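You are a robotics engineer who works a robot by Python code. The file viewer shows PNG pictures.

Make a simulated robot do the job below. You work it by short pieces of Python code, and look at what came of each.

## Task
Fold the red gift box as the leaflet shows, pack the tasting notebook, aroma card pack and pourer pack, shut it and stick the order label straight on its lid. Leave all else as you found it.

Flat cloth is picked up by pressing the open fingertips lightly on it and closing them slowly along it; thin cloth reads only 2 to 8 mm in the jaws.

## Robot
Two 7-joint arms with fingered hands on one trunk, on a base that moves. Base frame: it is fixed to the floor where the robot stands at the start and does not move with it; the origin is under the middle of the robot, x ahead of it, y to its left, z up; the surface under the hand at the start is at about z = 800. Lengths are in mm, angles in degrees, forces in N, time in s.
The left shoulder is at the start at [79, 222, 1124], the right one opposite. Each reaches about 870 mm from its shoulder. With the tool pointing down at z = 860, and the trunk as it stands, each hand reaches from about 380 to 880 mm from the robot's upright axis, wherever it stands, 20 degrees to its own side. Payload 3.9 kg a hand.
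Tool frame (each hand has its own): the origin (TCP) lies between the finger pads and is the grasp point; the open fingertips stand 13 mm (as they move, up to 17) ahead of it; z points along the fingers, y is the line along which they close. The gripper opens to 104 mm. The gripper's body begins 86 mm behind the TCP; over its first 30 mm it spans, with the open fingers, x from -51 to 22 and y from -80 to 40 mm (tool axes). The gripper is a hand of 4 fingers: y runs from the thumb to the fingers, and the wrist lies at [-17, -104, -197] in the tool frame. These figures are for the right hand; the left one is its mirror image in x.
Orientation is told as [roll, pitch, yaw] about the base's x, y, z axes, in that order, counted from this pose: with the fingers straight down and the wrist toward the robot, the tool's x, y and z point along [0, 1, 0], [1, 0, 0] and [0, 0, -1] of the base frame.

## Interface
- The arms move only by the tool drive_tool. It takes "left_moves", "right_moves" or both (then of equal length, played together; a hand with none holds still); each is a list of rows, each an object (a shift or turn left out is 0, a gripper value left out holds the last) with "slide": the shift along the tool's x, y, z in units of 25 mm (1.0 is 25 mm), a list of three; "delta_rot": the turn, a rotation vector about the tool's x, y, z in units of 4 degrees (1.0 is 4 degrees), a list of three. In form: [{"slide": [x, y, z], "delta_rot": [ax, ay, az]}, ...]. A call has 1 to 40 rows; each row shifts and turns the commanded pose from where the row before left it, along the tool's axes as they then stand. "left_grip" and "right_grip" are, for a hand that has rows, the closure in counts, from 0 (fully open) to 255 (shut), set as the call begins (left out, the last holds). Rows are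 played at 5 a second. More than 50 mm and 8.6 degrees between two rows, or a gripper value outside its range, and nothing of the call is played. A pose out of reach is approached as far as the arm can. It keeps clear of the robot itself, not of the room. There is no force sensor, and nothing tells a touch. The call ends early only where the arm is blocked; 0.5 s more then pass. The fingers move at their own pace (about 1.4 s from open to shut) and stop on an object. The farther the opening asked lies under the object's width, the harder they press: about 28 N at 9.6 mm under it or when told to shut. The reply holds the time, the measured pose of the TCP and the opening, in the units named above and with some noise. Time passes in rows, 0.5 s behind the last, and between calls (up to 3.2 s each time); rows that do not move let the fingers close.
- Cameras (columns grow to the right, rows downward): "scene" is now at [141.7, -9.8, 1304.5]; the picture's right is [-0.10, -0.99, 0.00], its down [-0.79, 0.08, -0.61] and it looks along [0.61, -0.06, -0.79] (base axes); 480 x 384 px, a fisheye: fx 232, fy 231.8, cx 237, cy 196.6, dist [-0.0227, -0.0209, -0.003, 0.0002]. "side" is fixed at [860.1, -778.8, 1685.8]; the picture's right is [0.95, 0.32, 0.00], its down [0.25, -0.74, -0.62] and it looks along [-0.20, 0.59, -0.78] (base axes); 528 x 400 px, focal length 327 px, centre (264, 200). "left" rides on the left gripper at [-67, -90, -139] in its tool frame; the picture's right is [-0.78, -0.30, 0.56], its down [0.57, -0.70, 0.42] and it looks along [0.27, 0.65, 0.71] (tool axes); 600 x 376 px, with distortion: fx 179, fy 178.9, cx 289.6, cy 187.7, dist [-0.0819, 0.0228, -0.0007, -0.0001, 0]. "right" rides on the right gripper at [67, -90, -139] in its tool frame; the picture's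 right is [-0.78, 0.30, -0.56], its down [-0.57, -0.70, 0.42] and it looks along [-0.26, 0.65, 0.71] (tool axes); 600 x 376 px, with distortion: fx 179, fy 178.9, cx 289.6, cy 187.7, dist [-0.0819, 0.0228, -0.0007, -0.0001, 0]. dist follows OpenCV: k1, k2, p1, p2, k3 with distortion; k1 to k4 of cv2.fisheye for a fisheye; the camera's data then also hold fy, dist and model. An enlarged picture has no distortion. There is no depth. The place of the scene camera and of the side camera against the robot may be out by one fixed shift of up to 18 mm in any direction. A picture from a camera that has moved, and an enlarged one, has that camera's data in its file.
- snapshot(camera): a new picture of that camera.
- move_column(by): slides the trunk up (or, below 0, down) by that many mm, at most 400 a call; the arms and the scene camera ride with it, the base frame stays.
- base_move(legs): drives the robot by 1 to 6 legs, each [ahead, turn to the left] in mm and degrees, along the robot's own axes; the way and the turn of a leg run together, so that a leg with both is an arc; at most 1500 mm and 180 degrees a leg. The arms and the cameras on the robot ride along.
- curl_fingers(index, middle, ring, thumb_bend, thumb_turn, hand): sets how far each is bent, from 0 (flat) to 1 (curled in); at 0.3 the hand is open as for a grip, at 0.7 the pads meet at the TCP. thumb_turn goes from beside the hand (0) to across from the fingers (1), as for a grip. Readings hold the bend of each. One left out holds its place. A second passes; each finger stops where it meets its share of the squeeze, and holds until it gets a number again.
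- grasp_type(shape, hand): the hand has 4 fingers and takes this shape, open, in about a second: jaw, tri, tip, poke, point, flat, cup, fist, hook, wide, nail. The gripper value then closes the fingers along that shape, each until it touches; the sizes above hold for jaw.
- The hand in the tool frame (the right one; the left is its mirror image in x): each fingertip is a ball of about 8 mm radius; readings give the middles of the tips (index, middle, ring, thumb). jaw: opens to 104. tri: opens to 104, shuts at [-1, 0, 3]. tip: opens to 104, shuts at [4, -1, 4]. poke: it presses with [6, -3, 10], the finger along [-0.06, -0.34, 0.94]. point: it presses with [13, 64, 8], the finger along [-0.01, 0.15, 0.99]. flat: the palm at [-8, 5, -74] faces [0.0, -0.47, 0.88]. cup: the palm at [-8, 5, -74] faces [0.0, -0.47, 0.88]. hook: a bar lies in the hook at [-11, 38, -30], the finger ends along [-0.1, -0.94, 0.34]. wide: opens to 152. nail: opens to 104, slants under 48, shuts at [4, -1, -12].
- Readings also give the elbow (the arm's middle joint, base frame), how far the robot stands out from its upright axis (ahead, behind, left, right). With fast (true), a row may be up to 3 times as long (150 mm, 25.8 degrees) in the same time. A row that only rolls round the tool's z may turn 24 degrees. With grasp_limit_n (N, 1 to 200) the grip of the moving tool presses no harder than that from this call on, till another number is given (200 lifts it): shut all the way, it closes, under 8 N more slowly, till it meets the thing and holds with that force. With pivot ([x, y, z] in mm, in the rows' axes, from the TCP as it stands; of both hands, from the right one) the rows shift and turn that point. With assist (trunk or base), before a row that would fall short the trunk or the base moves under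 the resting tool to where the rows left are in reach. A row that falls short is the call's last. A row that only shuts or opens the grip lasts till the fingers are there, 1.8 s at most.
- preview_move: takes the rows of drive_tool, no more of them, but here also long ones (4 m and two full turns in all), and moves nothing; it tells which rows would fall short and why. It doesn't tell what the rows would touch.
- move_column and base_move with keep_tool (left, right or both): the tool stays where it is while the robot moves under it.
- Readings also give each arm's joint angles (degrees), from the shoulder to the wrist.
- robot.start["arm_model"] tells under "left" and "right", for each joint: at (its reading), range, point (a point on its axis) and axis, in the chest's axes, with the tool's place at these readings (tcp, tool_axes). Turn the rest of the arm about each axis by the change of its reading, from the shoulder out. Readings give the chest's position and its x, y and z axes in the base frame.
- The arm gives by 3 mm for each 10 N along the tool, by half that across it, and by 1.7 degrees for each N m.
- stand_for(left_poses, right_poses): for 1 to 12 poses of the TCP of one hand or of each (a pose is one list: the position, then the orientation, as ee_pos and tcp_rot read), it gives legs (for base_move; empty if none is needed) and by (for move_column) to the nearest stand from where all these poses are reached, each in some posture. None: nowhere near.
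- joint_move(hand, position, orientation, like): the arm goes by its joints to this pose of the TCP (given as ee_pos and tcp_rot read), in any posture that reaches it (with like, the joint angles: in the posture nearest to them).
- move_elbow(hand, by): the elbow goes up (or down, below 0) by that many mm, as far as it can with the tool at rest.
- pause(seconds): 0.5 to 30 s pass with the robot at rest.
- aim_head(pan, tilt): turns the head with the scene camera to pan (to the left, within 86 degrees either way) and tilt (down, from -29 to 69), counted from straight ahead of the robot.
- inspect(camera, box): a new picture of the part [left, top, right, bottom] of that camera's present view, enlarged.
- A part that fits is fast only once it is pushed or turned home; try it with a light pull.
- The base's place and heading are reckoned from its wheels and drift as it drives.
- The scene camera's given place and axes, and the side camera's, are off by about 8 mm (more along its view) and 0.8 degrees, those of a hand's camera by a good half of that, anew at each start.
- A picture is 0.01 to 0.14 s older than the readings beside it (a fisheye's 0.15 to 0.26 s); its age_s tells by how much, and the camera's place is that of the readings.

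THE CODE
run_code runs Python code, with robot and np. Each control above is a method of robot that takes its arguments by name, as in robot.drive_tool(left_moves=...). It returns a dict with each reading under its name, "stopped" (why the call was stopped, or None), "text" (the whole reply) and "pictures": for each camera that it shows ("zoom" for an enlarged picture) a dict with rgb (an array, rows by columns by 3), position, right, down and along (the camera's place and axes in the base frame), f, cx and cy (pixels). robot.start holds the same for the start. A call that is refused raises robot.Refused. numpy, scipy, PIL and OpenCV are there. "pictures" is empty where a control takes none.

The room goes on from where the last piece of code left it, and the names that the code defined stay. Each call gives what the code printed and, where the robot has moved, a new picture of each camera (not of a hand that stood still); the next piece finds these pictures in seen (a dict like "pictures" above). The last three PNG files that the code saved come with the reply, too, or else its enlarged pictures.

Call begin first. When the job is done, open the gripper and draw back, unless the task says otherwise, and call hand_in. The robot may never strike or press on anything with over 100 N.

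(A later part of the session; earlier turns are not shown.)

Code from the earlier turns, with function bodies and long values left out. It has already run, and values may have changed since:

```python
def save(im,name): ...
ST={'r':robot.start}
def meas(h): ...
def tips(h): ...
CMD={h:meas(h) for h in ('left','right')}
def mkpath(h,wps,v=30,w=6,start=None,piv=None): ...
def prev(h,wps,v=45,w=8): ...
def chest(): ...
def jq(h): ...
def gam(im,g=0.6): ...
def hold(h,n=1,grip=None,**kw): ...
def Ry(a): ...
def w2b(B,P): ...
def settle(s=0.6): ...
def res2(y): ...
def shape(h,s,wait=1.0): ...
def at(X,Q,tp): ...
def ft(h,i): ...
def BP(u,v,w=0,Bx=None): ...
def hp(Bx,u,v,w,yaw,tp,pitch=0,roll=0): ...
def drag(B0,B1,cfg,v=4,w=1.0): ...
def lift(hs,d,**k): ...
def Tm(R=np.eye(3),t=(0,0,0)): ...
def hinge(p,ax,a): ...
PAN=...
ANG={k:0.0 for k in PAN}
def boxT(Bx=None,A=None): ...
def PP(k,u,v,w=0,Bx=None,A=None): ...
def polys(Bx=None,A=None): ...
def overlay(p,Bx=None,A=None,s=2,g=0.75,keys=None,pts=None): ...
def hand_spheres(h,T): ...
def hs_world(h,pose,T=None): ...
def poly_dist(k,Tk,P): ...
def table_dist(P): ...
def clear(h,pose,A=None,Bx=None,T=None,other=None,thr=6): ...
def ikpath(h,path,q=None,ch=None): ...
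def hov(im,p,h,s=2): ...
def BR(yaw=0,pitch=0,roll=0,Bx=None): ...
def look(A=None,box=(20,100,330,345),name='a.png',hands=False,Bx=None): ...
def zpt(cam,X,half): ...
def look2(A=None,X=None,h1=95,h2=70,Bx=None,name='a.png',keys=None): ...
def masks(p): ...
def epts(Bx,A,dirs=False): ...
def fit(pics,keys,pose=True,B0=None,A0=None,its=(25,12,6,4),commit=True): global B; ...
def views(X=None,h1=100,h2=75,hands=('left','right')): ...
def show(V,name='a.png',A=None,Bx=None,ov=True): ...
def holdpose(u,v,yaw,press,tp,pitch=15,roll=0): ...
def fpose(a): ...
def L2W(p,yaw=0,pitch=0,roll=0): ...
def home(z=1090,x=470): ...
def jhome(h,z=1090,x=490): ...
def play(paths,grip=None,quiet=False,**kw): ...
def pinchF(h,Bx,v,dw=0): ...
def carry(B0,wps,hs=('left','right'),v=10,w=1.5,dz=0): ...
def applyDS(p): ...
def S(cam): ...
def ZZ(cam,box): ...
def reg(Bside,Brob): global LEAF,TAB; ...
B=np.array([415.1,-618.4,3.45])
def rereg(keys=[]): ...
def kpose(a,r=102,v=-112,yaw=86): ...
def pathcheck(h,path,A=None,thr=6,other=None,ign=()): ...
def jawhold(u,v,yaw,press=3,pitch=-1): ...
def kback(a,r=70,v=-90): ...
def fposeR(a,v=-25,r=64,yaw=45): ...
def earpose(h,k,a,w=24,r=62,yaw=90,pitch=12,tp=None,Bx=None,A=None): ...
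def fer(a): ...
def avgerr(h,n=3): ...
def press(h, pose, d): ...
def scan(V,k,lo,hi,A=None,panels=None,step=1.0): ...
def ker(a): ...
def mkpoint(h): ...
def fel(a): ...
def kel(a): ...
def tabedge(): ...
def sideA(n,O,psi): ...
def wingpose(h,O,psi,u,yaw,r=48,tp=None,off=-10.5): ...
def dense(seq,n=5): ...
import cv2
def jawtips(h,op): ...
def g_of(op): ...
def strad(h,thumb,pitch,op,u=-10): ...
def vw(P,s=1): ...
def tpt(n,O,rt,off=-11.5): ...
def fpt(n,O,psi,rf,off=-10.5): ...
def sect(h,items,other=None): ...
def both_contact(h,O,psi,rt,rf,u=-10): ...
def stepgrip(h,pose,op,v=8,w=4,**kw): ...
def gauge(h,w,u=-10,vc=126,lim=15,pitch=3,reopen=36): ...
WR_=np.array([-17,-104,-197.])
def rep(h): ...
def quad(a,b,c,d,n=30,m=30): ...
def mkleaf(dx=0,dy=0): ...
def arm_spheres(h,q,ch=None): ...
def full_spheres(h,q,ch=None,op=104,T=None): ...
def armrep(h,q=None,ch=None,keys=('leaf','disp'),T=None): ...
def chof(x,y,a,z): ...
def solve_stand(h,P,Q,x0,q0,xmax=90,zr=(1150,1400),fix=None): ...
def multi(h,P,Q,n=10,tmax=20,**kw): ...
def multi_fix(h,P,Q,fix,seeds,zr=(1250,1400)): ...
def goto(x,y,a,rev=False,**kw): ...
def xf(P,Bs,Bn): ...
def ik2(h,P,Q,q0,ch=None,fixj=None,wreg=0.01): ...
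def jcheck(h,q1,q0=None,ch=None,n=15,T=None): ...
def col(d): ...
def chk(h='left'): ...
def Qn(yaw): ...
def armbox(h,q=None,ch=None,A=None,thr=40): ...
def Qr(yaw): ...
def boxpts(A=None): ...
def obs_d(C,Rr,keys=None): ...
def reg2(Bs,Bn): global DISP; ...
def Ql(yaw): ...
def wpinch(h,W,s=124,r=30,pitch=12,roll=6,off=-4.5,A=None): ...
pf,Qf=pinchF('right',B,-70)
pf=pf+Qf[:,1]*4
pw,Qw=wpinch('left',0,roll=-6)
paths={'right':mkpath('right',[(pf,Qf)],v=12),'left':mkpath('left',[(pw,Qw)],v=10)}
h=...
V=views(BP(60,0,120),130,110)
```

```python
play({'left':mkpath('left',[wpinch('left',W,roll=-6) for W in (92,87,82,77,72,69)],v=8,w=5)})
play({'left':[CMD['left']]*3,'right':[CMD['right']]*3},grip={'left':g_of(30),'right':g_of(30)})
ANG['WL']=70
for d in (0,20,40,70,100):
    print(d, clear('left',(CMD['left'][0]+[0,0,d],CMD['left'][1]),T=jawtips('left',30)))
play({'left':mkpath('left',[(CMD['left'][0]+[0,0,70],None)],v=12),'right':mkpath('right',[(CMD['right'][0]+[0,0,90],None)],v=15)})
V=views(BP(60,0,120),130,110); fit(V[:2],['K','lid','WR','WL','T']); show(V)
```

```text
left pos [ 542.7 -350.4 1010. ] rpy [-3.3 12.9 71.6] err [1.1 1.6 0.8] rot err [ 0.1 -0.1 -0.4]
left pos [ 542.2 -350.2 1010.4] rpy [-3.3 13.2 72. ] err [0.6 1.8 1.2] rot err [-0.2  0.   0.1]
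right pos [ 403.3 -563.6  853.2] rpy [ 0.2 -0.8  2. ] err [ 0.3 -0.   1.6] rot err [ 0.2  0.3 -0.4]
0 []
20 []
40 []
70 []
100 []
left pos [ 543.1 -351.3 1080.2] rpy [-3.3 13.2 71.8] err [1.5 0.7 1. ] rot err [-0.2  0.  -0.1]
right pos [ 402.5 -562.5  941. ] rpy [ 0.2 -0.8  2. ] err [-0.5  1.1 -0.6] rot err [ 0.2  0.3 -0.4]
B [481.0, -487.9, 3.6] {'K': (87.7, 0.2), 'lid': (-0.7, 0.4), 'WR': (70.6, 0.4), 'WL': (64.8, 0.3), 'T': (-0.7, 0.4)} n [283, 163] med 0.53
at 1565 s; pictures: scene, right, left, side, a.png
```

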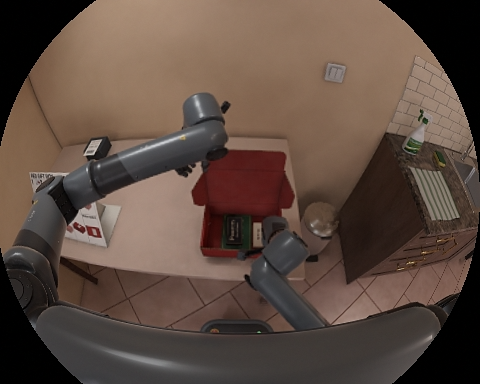

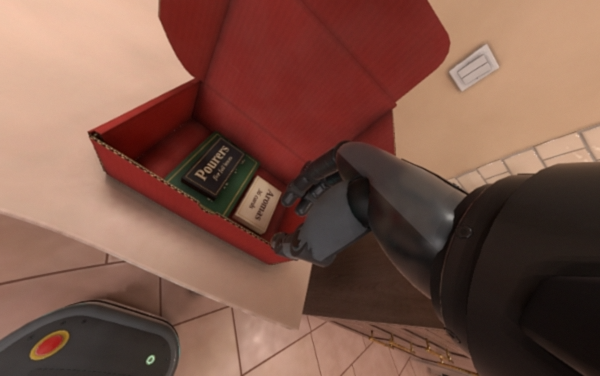

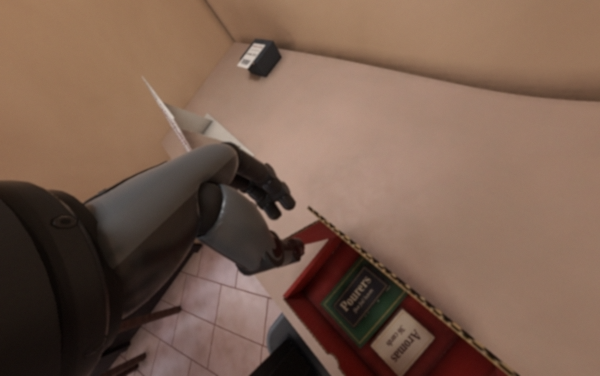

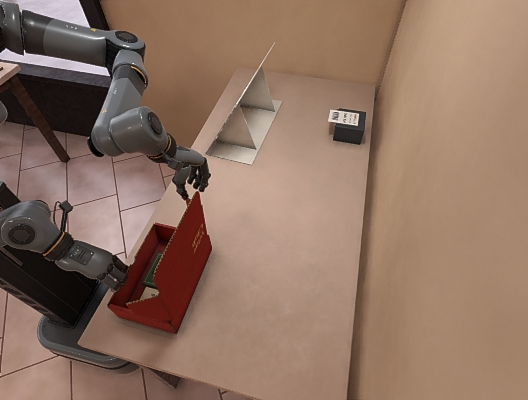

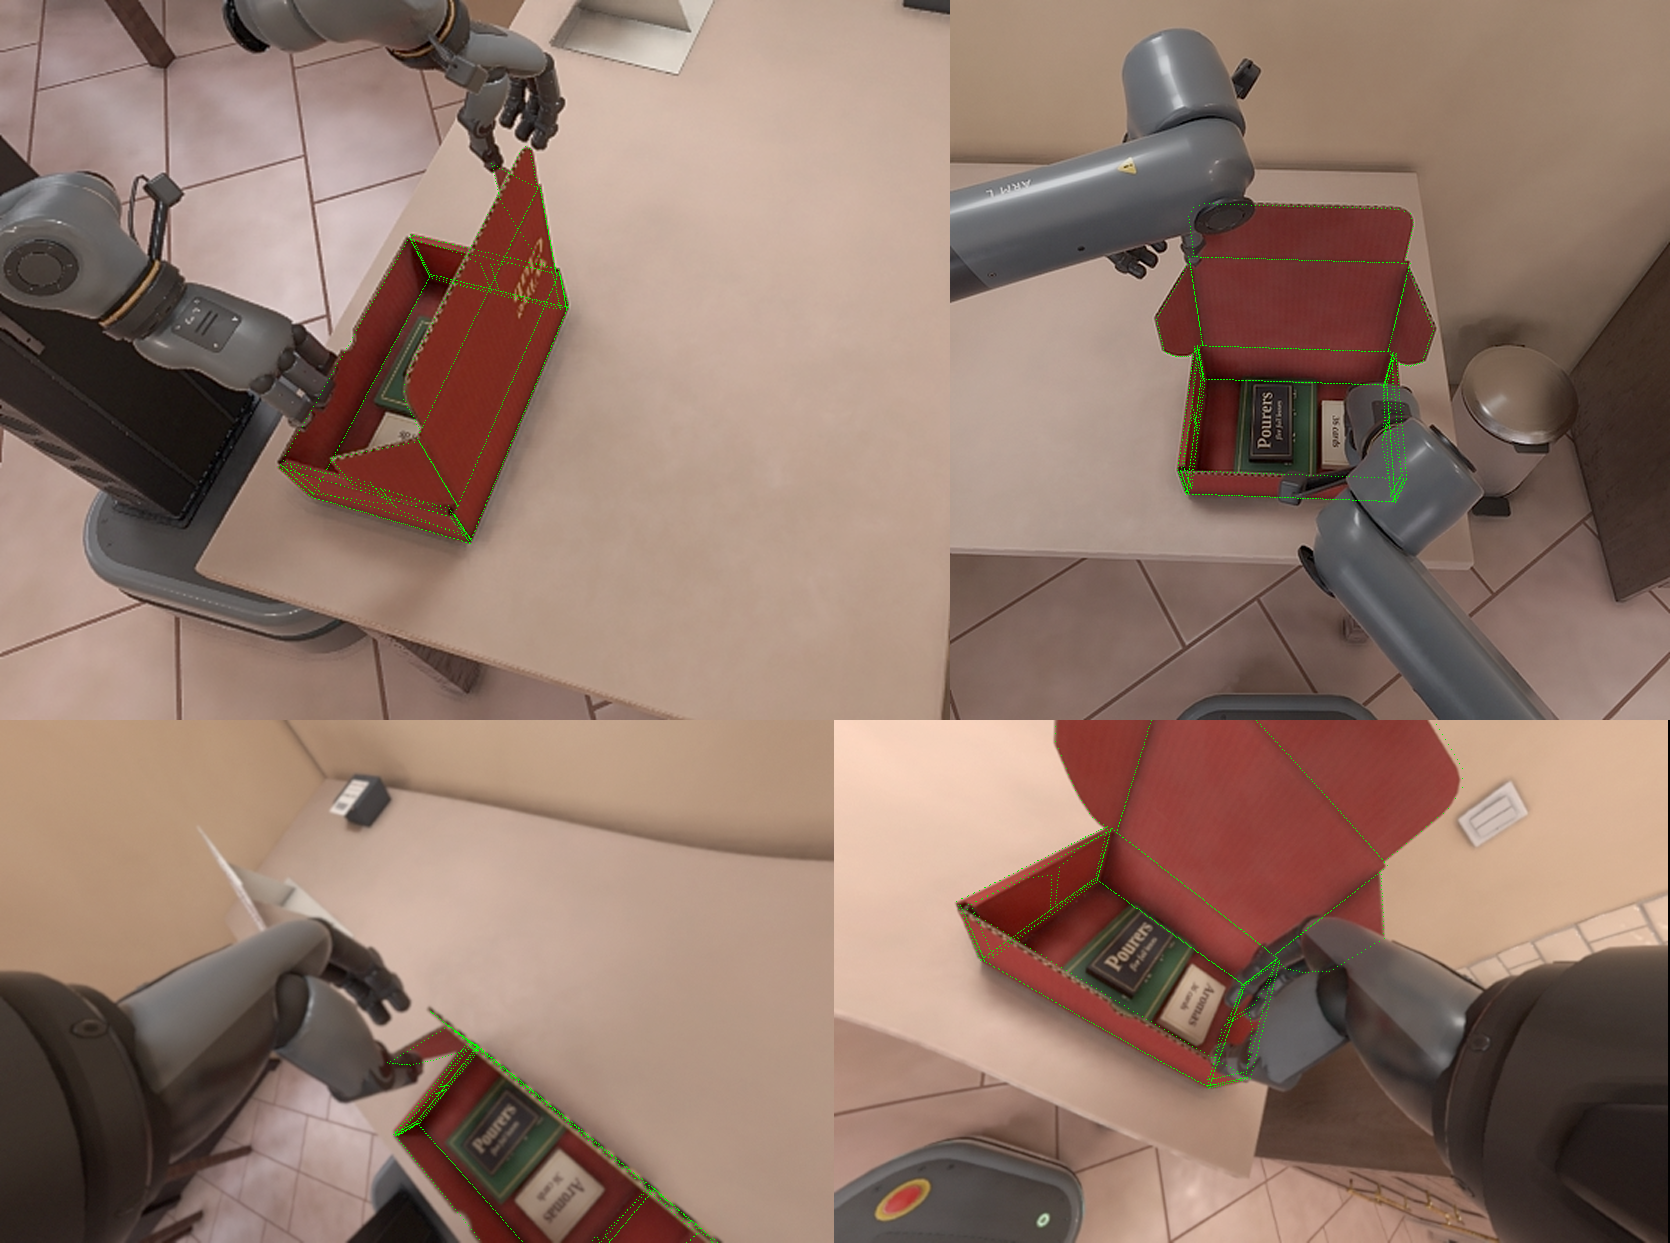

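```python
print(PAN)
print(jq('left'),jq('right'))
print([ (j['range']) for j in robot.start['arm_model']['left']['joints']] if 'joints' in robot.start['arm_model']['left'] else robot.start['arm_model']['left'])
```

```text
{'base': (None, None, None, [(-83.0, -130.0), (83.0, -130.0), (83.0, 130.0), (-83.0, 130.0)]), 'F': ('base', (-83.0, 0), (0, 1, 0), [(-83.0, -127), (-83.0, 127), (-163, 127), (-163, -127)]), 'K': ('base', (83.0, 0), (0, -1, 0), [(83.0, -127), (83.0, 127), (163, 127), (163, -127)]), 'lid': ('K', (163, 0), (0, -1, 0), [(163, -120), (163, 120), (326.5, 120), (326.5, -120)]), 'T': ('lid', (326.5, 0), (0, -1, 0), [(326.5, -114.5), (326.5, 114.5), (384, 114), (396, 108), (401, 96), (401, -96), (396, -108), (384, -114)]), 'FEL': ('F', (0, 127), (1, 0, 0), [(-85, 127), (-85, 202), (-89, 206), (-145, 206), (-157, 181), (-161, 127)]), 'KEL': ('K', (0, 127), (1, 0, 0), [(85, 127), (85, 202), (89, 206), (145, 206), (157, 181), (161, 127)]), 'OL': ('base', (0, 130.0), (1, 0, 0), [(-84, 130.0), (84, 130.0), (84, 211), (-84, 211)]), 'SL': ('OL', (0, 211), (1, 0, 0), [(-80.5, 211), (80.5, 211), (80.5, 217), (-80.5, 217)]), 'IL': ('SL', (0, 217), (1, 0, 0), [(-80.5, 217), (80.5, 217), (77, 295.5), (-77, 295.5)]), 'WL': ('lid', (0, 120), (1, 0, 0), [(166, 120), (169, 134), (179, 152), (203, 172), (236, 190.5), (295, 190.5), (319.5, 120)]), 'FER': ('F', (0, -127), (-1, 0, 0), [(-85, -127), (-85, -202), (-89, -206), (-145, -206), (-157, -181), (-161, -127)]), 'KER': ('K', (0, -127), (-1, 0, 0), [(85, -127), (85, -202), (89, -206), (145, -206), (157, -181), (161, -127)]), 'OR': ('base', (0, -130.0), (-1, 0, 0), [(-84, -130.0), (84, -130.0), (84, -211), (-84, -211)]), 'SR': ('OR', (0, -211), (-1, 0, 0), [(-80.5, -211), (80.5, -211), (80.5, -217), (-80.5, -217)]), 'IR': ('SR',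 (0, -217), (-1, 0, 0), [(-80.5, -217), (80.5, -217), (77, -295.5), (-77, -295.5)]), 'WR': ('lid', (0, -120), (-1, 0, 0), [(166, -120), (169, -134), (179, -152), (203, -172), (236, -190.5), (295, -190.5), (319.5, -120)])}
[  53.9   42.9  -60.8  108.2   48.4 -108.1  134.7] [-17.2  15.  -43.7 120.2 -27.1 -70.5  46.9]
{'at': [27.22, 71.84, 0.13, 132.74, 66.94, -96.2, 47.4], 'range': [[-66.0, 170.0], [-23.0, 147.0], [-147.0, 147.0], [2.0, 144.0], [-164.0, 164.0], [-115.0, 115.0], [-172.0, 172.0]], 'point': [[69.8, 153.5, 0.1], [79.2, 222.3, 2.3], [102.2, 303.1, -19.5], [182.2, 487.6, -57.1], [257.5, 425.6, 0.1], [403.2, 298.0, 141.5], [436.4, 298.0, 97.6]], 'axis': [[0.0, -0.9553, -0.2956], [0.8892, -0.1352, 0.4371], [-0.2646, -0.9313, 0.2504], [0.3753, -0.3386, -0.8628], [-0.4729, 0.7307, -0.4924], [-0.5865, -0.6781, -0.443], [-0.6027, -0.0001, 0.798]], 'slides': [False, False, False, False, False, False, False], 'tcp': [507.9, 281.1, -55.0], 'tool_axes': [[-0.0013, 1.0, -0.0009], [1.0, 0.0013, 0.0011], [0.0011, -0.0009, -1.0]]}
at 1565 s; pictures: none, as the robot has not moved
```

```python
def tpinch(h,T,v=80,r=50,rho=40,lead=0,off=-4.0,A=None):
    sg=1 if h=='left' else -1
    a=dict(A or {}); a['T']=T; Tk=boxT(None,a)['T']
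    Ql=np.array([[0,1,0],[0,0,-1],[-1,0,0.]]).T
    Ql=Ry(-lead)@Ql@Ry(-sg*rho)
    Qw=Tk[:3,:3]@Ql
    X=(Tk@np.array([326.5+r,sg*v,0,1]))[:3]
    return at(X,Qw,[0,off,3.5]),Qw
print(tpinch('left',0)[1][:,2], tpinch('left',90)[1][:,2], tpinch('left',90,lead=10)[1][:,2])
c0,C0=chest(); print(c0)
for h in ('left','right'):
  for dz in (0,-100,-200):
    for rho in (20,40,60):
        ch=(c0+[0,0,dz],C0); q=jq(h).copy(); out=[]
        for T,lead in ((0,10),(25,10),(50,5),(75,-5),(100,-12)):
            P,Q=tpinch(h,T,rho=rho,lead=lead)
            q,e=ik2(h,P,Q,q,ch); out.append((round(e,1),np.round(q).astype(int).tolist(),armbox(h,q,ch,{'T':T},thr=25)))
        print(h,dz,rho,[o[0] for o in out],out[0][1],out[-1][1],out[-1][2], 'wrist',(P+Q@(WR_*[(-1 if h=='left' else 1),1,1])).round(0))
```

```text
[ 0.  -0.6 -0.8] [ 0.8 -0.6 -0. ] [ 0.8 -0.6  0.1]
[  -2.4 -514.2 1370.9]
left 0 20 [np.float64(0.0), np.float64(0.0), np.float64(0.0), np.float64(0.0), np.float64(0.0)] [49, 60, -68, 118, 25, -50, 90] [27, 41, -78, 77, -105, -79, 157] {} wrist [ 326. -333.  955.]
left 0 40 [np.float64(0.0), np.float64(0.0), np.float64(0.0), np.float64(0.0), np.float64(0.0)] [37, 63, -61, 115, 25, -27, 94] [-6, 8, -22, 77, -14, 57, 26] {} wrist [ 362. -273.  952.]
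left 0 60 [np.float64(0.0), np.float64(0.0), np.float64(0.0), np.float64(0.0), np.float64(0.0)] [30, 60, -58, 107, 29, -4, 96] [11, 26, -43, 68, 5, 69, 32] {} wrist [ 416. -229.  947.]
left -100 20 [np.float64(0.0), np.float64(0.0), np.float64(0.0), np.float64(0.0), np.float64(0.0)] [45, 56, -47, 124, 38, -67, 76] [19, 49, -61, 98, -108, -63, 150] {} wrist [ 326. -333.  955.]
left -100 40 [np.float64(0.0), np.float64(0.0), np.float64(0.0), np.float64(0.0), np.float64(0.0)] [37, 64, -45, 123, 44, -41, 82] [-9, 13, -24, 99, -13, 41, 30] {'F': ('wr', 20), 'FEL': ('wr', 22), 'OL': ('wr', 20), 'SL': ('wr', 22)} wrist [ 362. -273.  952.]
left -100 60 [np.float64(0.0), np.float64(0.0), np.float64(0.0), np.float64(0.0), np.float64(0.0)] [39, 71, -56, 118, 39, -10, 98] [6, 32, -35, 90, 3, 54, 38] {} wrist [ 416. -229.  947.]
left -200 20 [np.float64(0.0), np.float64(0.0), np.float64(0.0), np.float64(0.0), np.float64(0.0)] [55, 56, -39, 124, 51, -77, 74] [19, 56, -54, 114, -96, -55, 139] {} wrist [ 326. -333.  955.]
left -200 40 [np.float64(0.0), np.float64(0.0), np.float64(0.0), np.float64(0.0), np.float64(0.0)] [40, 56, -27, 125, 55, -60, 73] [-7, 19, -24, 115, -9, 25, 32] {'F': ('wr', 18), 'FEL': ('wr', 20), 'OL': ('wr', 18), 'SL': ('wr', 20), 'IL': ('wr', 23)} wrist [ 362. -273.  952.]
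left -200 60 [np.float64(0.0), np.float64(0.0), np.float64(0.0), np.float64(0.0), np.float64(0.0)] [28, 52, -20, 124, 63, -45, 69] [11, 48, -39, 111, 25, 41, 28] {} wrist [ 416. -229.  947.]
right 0 20 [np.float64(0.0), np.float64(0.0), np.float64(0.0), np.float64(0.0), np.float64(0.0)] [12, 14, -20, 117, 11, -75, 38] [-17, -2, -18, 86, -10, 51, 5] {} wrist [ 346. -661.  955.]
right 0 40 [np.float64(0.0), np.float64(0.0), np.float64(0.0), np.float64(0.0), np.float64(0.0)] [7, 16, -12, 117, 33, -62, 36] [-3, 29, -39, 86, 19, 56, 7] {} wrist [ 390. -716.  952.]
right 0 60 [np.float64(0.0), np.float64(0.0), np.float64(0.0), np.float64(0.0), np.float64(0.0)] [4, 10, -2, 112, 55, -57, 24] [3, -8, 25, 80, 118, -85, -100] {} wrist [ 449. -753.  947.]
right -100 20 [np.float64(0.0), np.float64(0.0), np.float64(0.0), np.float64(0.0), np.float64(0.0)] [23, 11, -14, 122, 14, -91, 37] [-21, -2, -20, 106, -15, 35, 10] {} wrist [ 346. -661.  955.]
right -100 40 [np.float64(0.0), np.float64(0.0), np.float64(0.0), np.float64(0.0), np.float64(0.0)] [16, 13, -6, 123, 32, -79, 40] [-7, 34, -33, 108, 23, 40, 5] {} wrist [ 390. -716.  952.]
right -100 60 [np.float64(0.0), np.float64(0.0), np.float64(0.0), np.float64(0.0), np.float64(0.0)] [11, 10, 1, 121, 51, -68, 36] [-1, -11, 21, 102, 114, -76, -86] {} wrist [ 449. -753.  947.]
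right -200 20 [np.float64(0.0), np.float64(0.0), np.float64(0.0), np.float64(0.0), np.float64(0.0)] [38, 9, -8, 121, 17, -106, 39] [-20, -2, -23, 122, -20, 19, 15] {} wrist [ 346. -661.  955.]
right -200 40 [np.float64(0.0), np.float64(0.0), np.float64(0.0), np.float64(0.0), np.float64(0.0)] [30, 11, -1, 124, 34, -94, 45] [-8, 35, -26, 125, 27, 24, 4] {} wrist [ 390. -716.  952.]
right -200 60 [np.float64(0.0), np.float64(0.0), np.float64(0.0), np.float64(0.0), np.float64(0.0)] [22, 10, 5, 124, 49, -80, 47] [0, -12, 18, 118, 107, -68, -70] {} wrist [ 449. -753.  947.]
at 1565 s; pictures: none, as the robot has not moved
```

```python
FP=dict(v=80,r=48,rho=50)
leadf=lambda T: np.interp(T,[0,10,35,70,100],[0,10,10,0,-8])
pr=pinchF('right',B,-40); pr=(pr[0]+pr[1][:,1]*4,pr[1])
oth=hs_world('right',pr,jawtips('right',3))
for T in (0,20,40,60,80,100,105):
    t=tpinch('left',T,lead=leadf(T),**FP); print(T,t[0].round(0),clear('left',t,{'T':T},T=jawtips('left',3),other=oth,thr=12))
t0=tpinch('left',0,**FP); pre=(t0[0]-t0[1][:,2]*75,t0[1])
mid=(CMD['left'][0]+[0,45,70],None)
path=mkpath('left',[mid,pre],v=25,w=7); pathcheck('left',path,thr=25)
prev('left',[mid,pre,t0]+[tpinch('left',T,lead=leadf(T),**FP) for T in range(10,101,10)])
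print(clear('right',pr,T=jawtips('right',30)))
```

```text
0 [ 577. -399. 1095.] ['T:thumb2 -3']
20 [ 559. -400. 1094.] ['T:thumb2 -3']
40 [ 543. -401. 1087.] ['T:thumb2 -3']
60 [ 530. -402. 1075.] ['T:thumb2 -3']
80 [ 523. -402. 1060.] ['T:thumb2 -3']
100 [ 521. -403. 1043.] ['T:thumb2 -3']
105 [ 521. -403. 1039.] ['T:thumb2 -3']
left n 15 {}
every row is in reach
left fingertips at the last pose, as now bent (base frame): [[518.0, -410.0, 1066.0], [533.0, -397.0, 1066.0], [545.0, -379.0, 1066.0], [522.0, -403.0, 1020.0]]
[]
at 1565 s; pictures: scene, side
```

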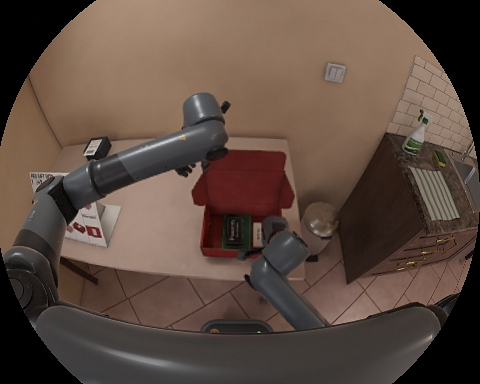

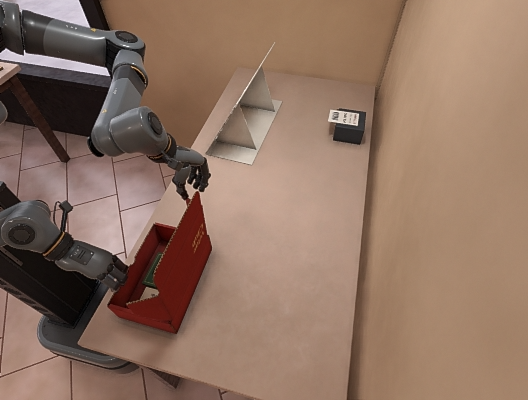

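```python
play({'left':mkpath('left',[mid,pre],v=25,w=7),'right':mkpath('right',[(pr[0]+[0,0,70],pr[1])],v=15)})
play({'left':mkpath('left',[t0],v=12),'right':mkpath('right',[pr],v=12)})
V=views(BP(60,0,160),130,110); fit(V[:2],['K','lid','WR','WL','T'],commit=False); show(V)
print(jq('left'),tips('left'),tips('right'))
```

```text
left pos [ 577.5 -342.3 1141.3] rpy [-50.1   2.6   3.7] err [ 1.4 -0.9 -1.5] rot err [-0.1 -0.4  0.1]
right pos [ 402.7 -532.3  921.8] rpy [ 0.1 -1.   3.3] err [-0.4  0.7  0.2] rot err [ 0.1  0.1 -0.3]
left pos [ 578.9 -398.2 1097.2] rpy [-49.9   3.    3.8] err [1.7 0.7 2.5] rot err [ 0.1 -0.   0.1]
right pos [ 403.3 -532.6  851. ] rpy [ 0.1 -1.   3.3] err [ 0.2  0.4 -0.6] rot err [ 0.1  0.1 -0.3]
B [481.0, -488.2, 3.7] {'K': (87.8, 0.2), 'lid': (-0.6, 0.4), 'WR': (70.9, 0.3), 'WL': (65.3, 0.3), 'T': (-0.7, 0.6)} n [257, 209] med 0.56
[ 36.5  61.6 -56.  112.2  51.9 -24.8  80.1] [[ 602.2 -405.1 1100.4]
 [ 600.5 -392.7 1085.2]
 [ 598.8 -376.6 1071. ]
 [ 556.5 -401.5 1097. ]] [[ 424.6 -522.3  846.9]
 [ 426.8 -542.5  847.5]
 [ 428.3 -562.8  850.6]
 [ 379.4 -533.9  847.7]]
at 1571 s; pictures: scene, right, left, side, a.png
```

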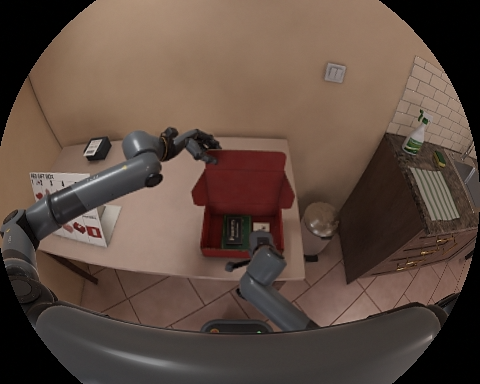

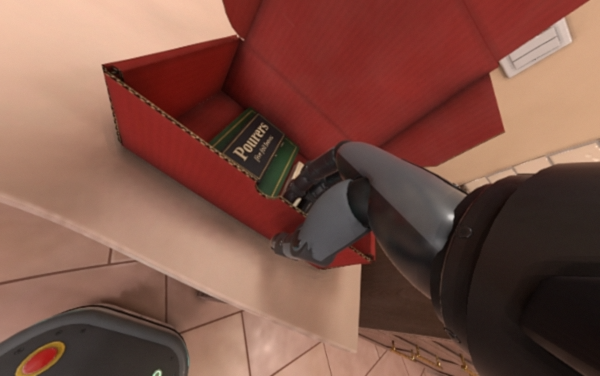

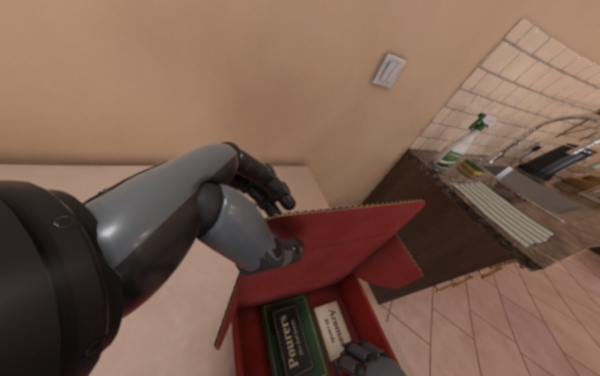

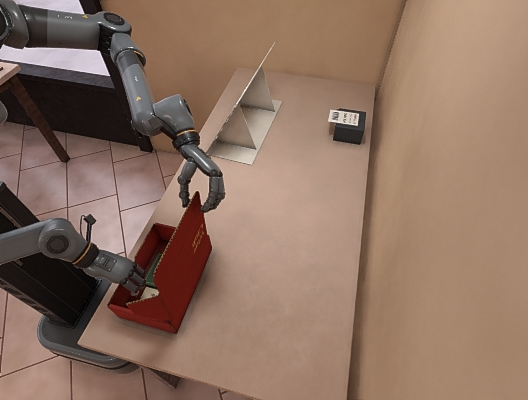

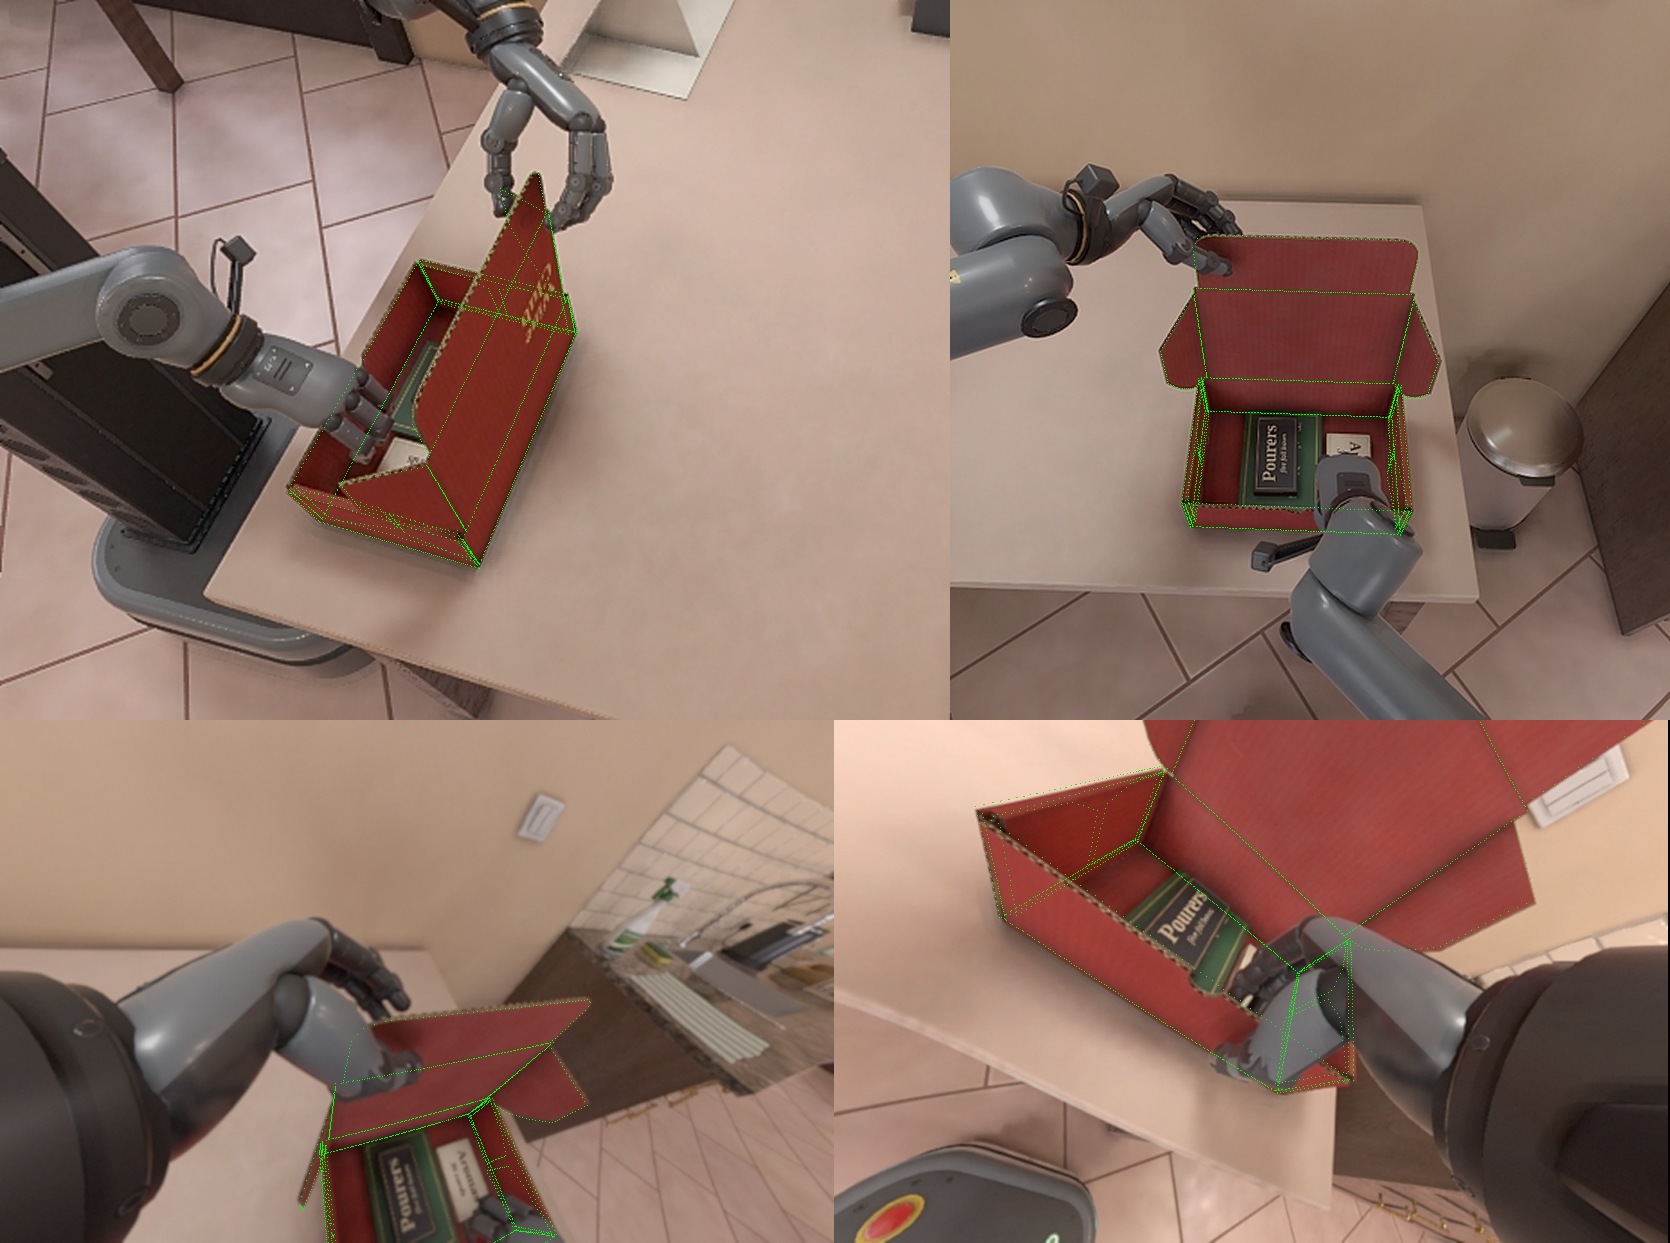

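```python
hold('right',4,255,grasp_limit_n=14); hold('left',4,255,grasp_limit_n=25); settle(0.6)
print(ST['r']['left_fingertips'],ST['r']['right_fingertips'])
play({'left':mkpath('left',[tpinch('left',T,lead=leadf(T),**FP) for T in range(5,36,5)],v=6,w=5)})
V=views(BP(60,0,160),130,110); fit(V[:2],['K','lid','T'],A0={'T':30},commit=False); show(V,A={'T':35})
```

```text
[[-6.8, 4.9, 4.2], [10.6, 5.2, 3.5], [29.9, 5.4, 0.3], [0.4, -8.0, 3.4]] [[7.2, 2.2, 2.7], [-11.0, 2.4, 2.6], [-30.6, 1.9, 1.9], [0.5, -13.3, 2.0]]
left pos [ 546.1 -398.8 1091.7] rpy [-50.  -42.2   3.7] err [-0.5  2.1  1.9] rot err [ 0.  -0.2  0.1]
B [482.5, -487.3, 4.0] {'K': (87.5, 0.3), 'lid': (3.5, 0.4), 'T': (16.1, 0.4)} n [250, 198] med 0.52
at 1578 s; pictures: scene, right, left, side, a.png
```

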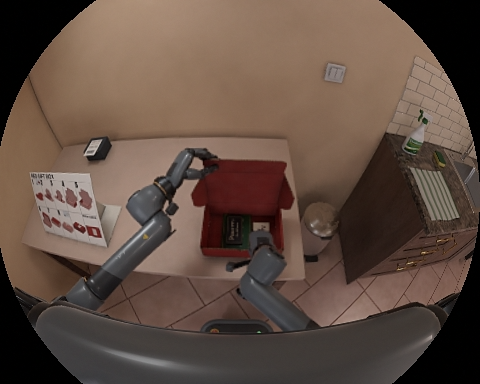

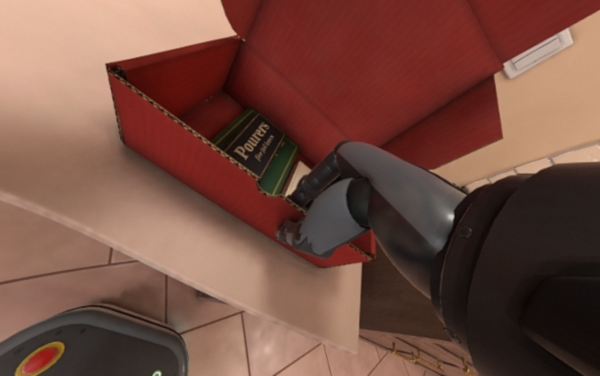

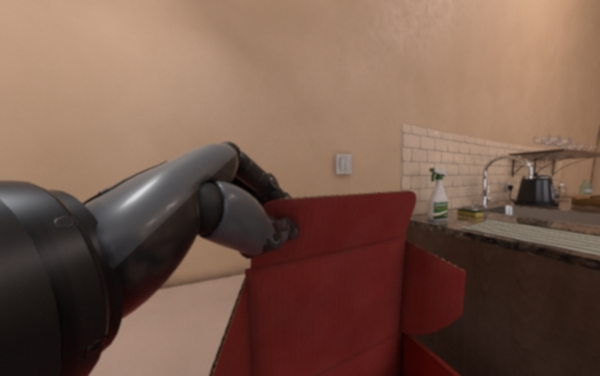

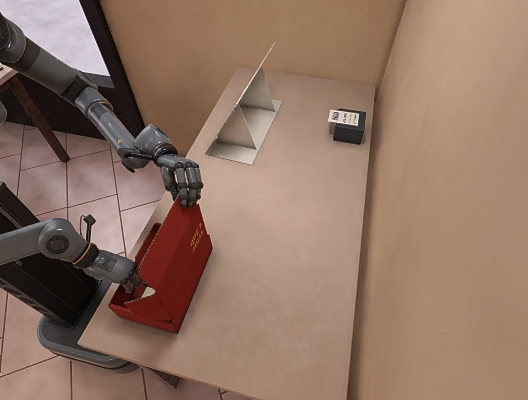

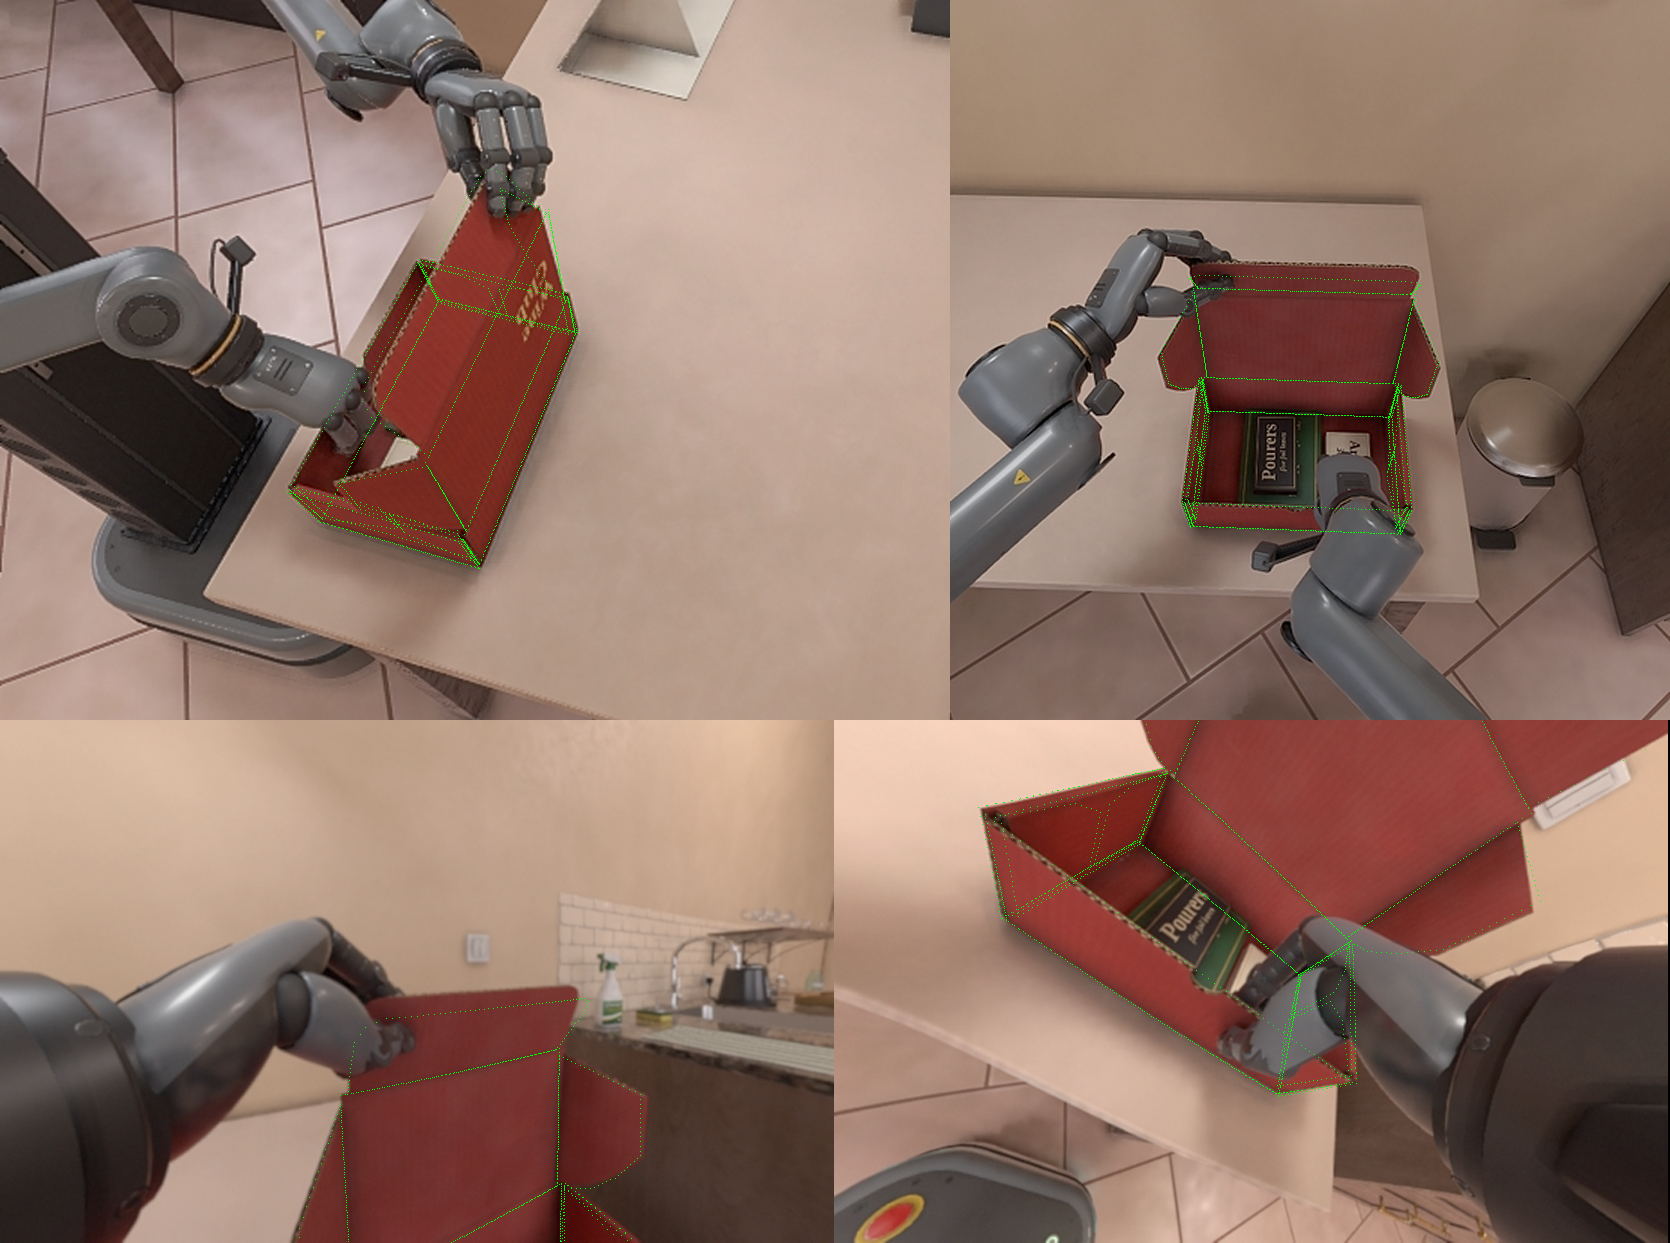

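```python
leadf=lambda T: np.interp(T,[0,10,35,55,70,100],[0,10,10,-5,-8,-12])
play({'left':mkpath('left',[tpinch('left',T,lead=leadf(T),**FP) for T in range(40,66,5)],v=6,w=5)})
V=views(BP(60,0,160),130,110); b_,a_=fit(V[:2],['K','lid','T'],A0={'T':50},commit=False); show(V,A=a_,Bx=b_); print(ST['r']['left_fingertips'])
```

```text
left pos [ 526.4 -399.8 1082.2] rpy [-50.5 -56.    4.4] err [-2.3  2.2 10.4] rot err [-0.2 -1.1  0.3]
B [482.4, -487.2, 3.9] {'K': (88.6, 0.3), 'lid': (1.5, 0.4), 'T': (40.7, 0.3)} n [243, 237] med 0.54
[[-7.8, 12.2, 4.6], [10.7, 6.3, 4.3], [30.2, 3.5, -0.3], [-1.4, -4.2, 0.9]]
at 1580 s; pictures: scene, left, side, a.png
```

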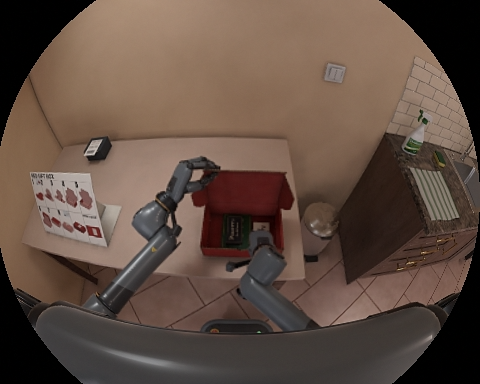

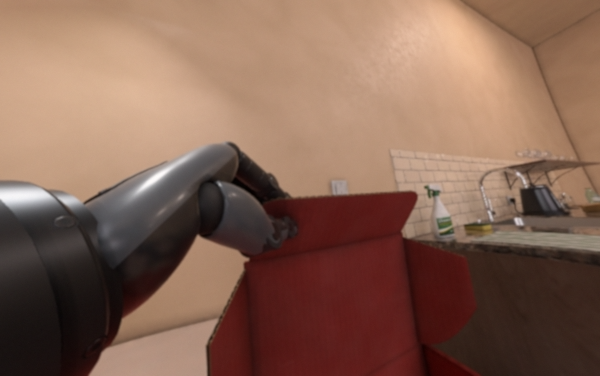

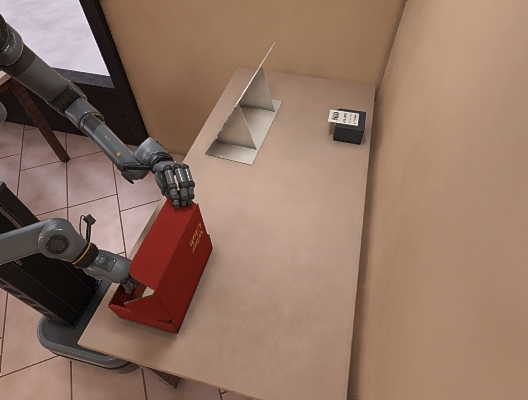

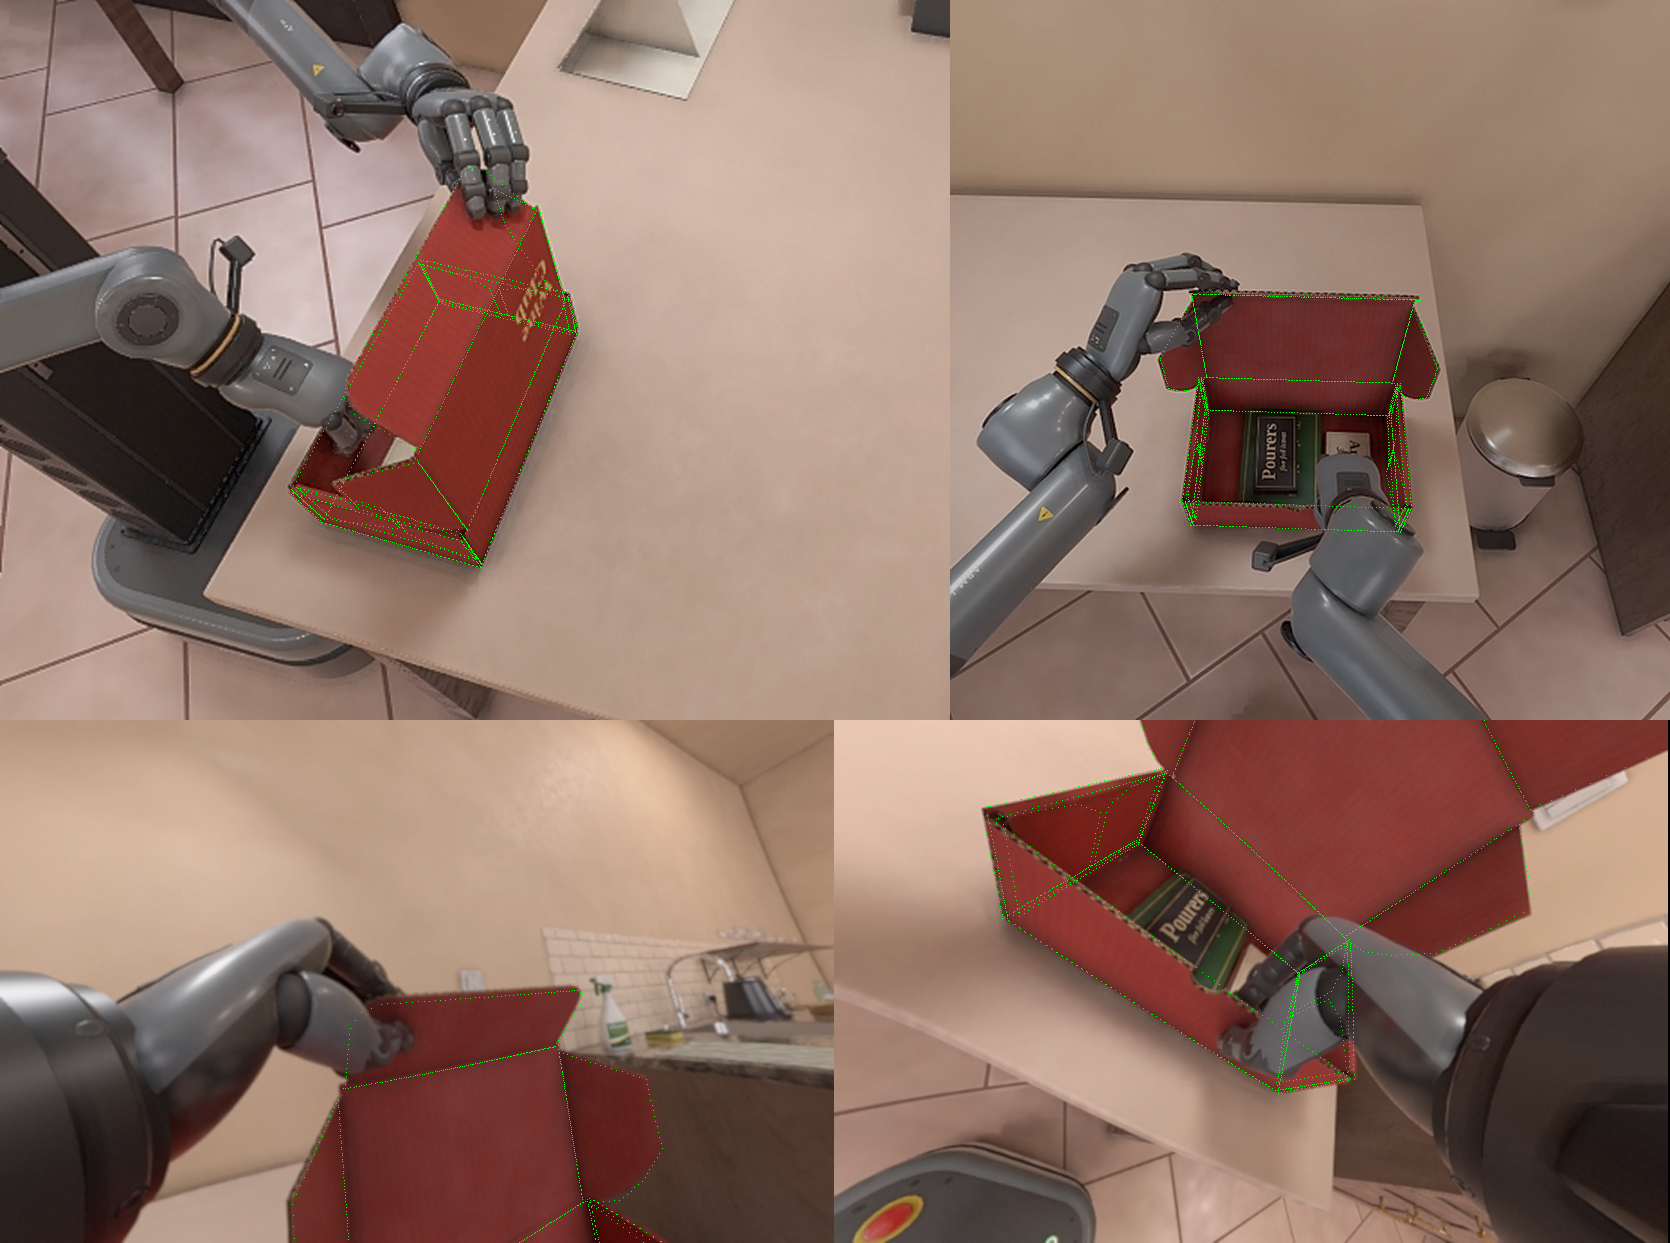

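```python
print(avgerr('left',2), jq('left'))
print(clear('left',meas('left'),a_,b_,thr=15))
print(armbox('left',A=a_))
Tk=boxT(b_,a_)['T']; print(((np.c_[tips('left'),np.ones(4)]@np.linalg.inv(Tk).T)[:,:3]-[326.5,0,0]).round(1))
X=PP('lid',326,110,20,b_,a_)
ims=[zpt('scene',X,32),zpt('side',X,45),zpt('left',X,90)]
save(np.hstack([cv2.resize(gam(p['rgb']) if False else p['rgb'],(600,600)) for p in ims]),'a.png')
```

```text
[-1.2  1.9  9.9] [ -4.8  28.5 -31.2 101.1  -1.5  22.2  49.8]
['T:thumb2 -4']
{}
[[ 54.8  74.3  -7.8]
 [ 40.3  87.1  -8. ]
 [ 28.5 102.8  -9.1]
 [ 48.6  81.9   5.2]]
at 1581 s; pictures: scene, side, a.png
```

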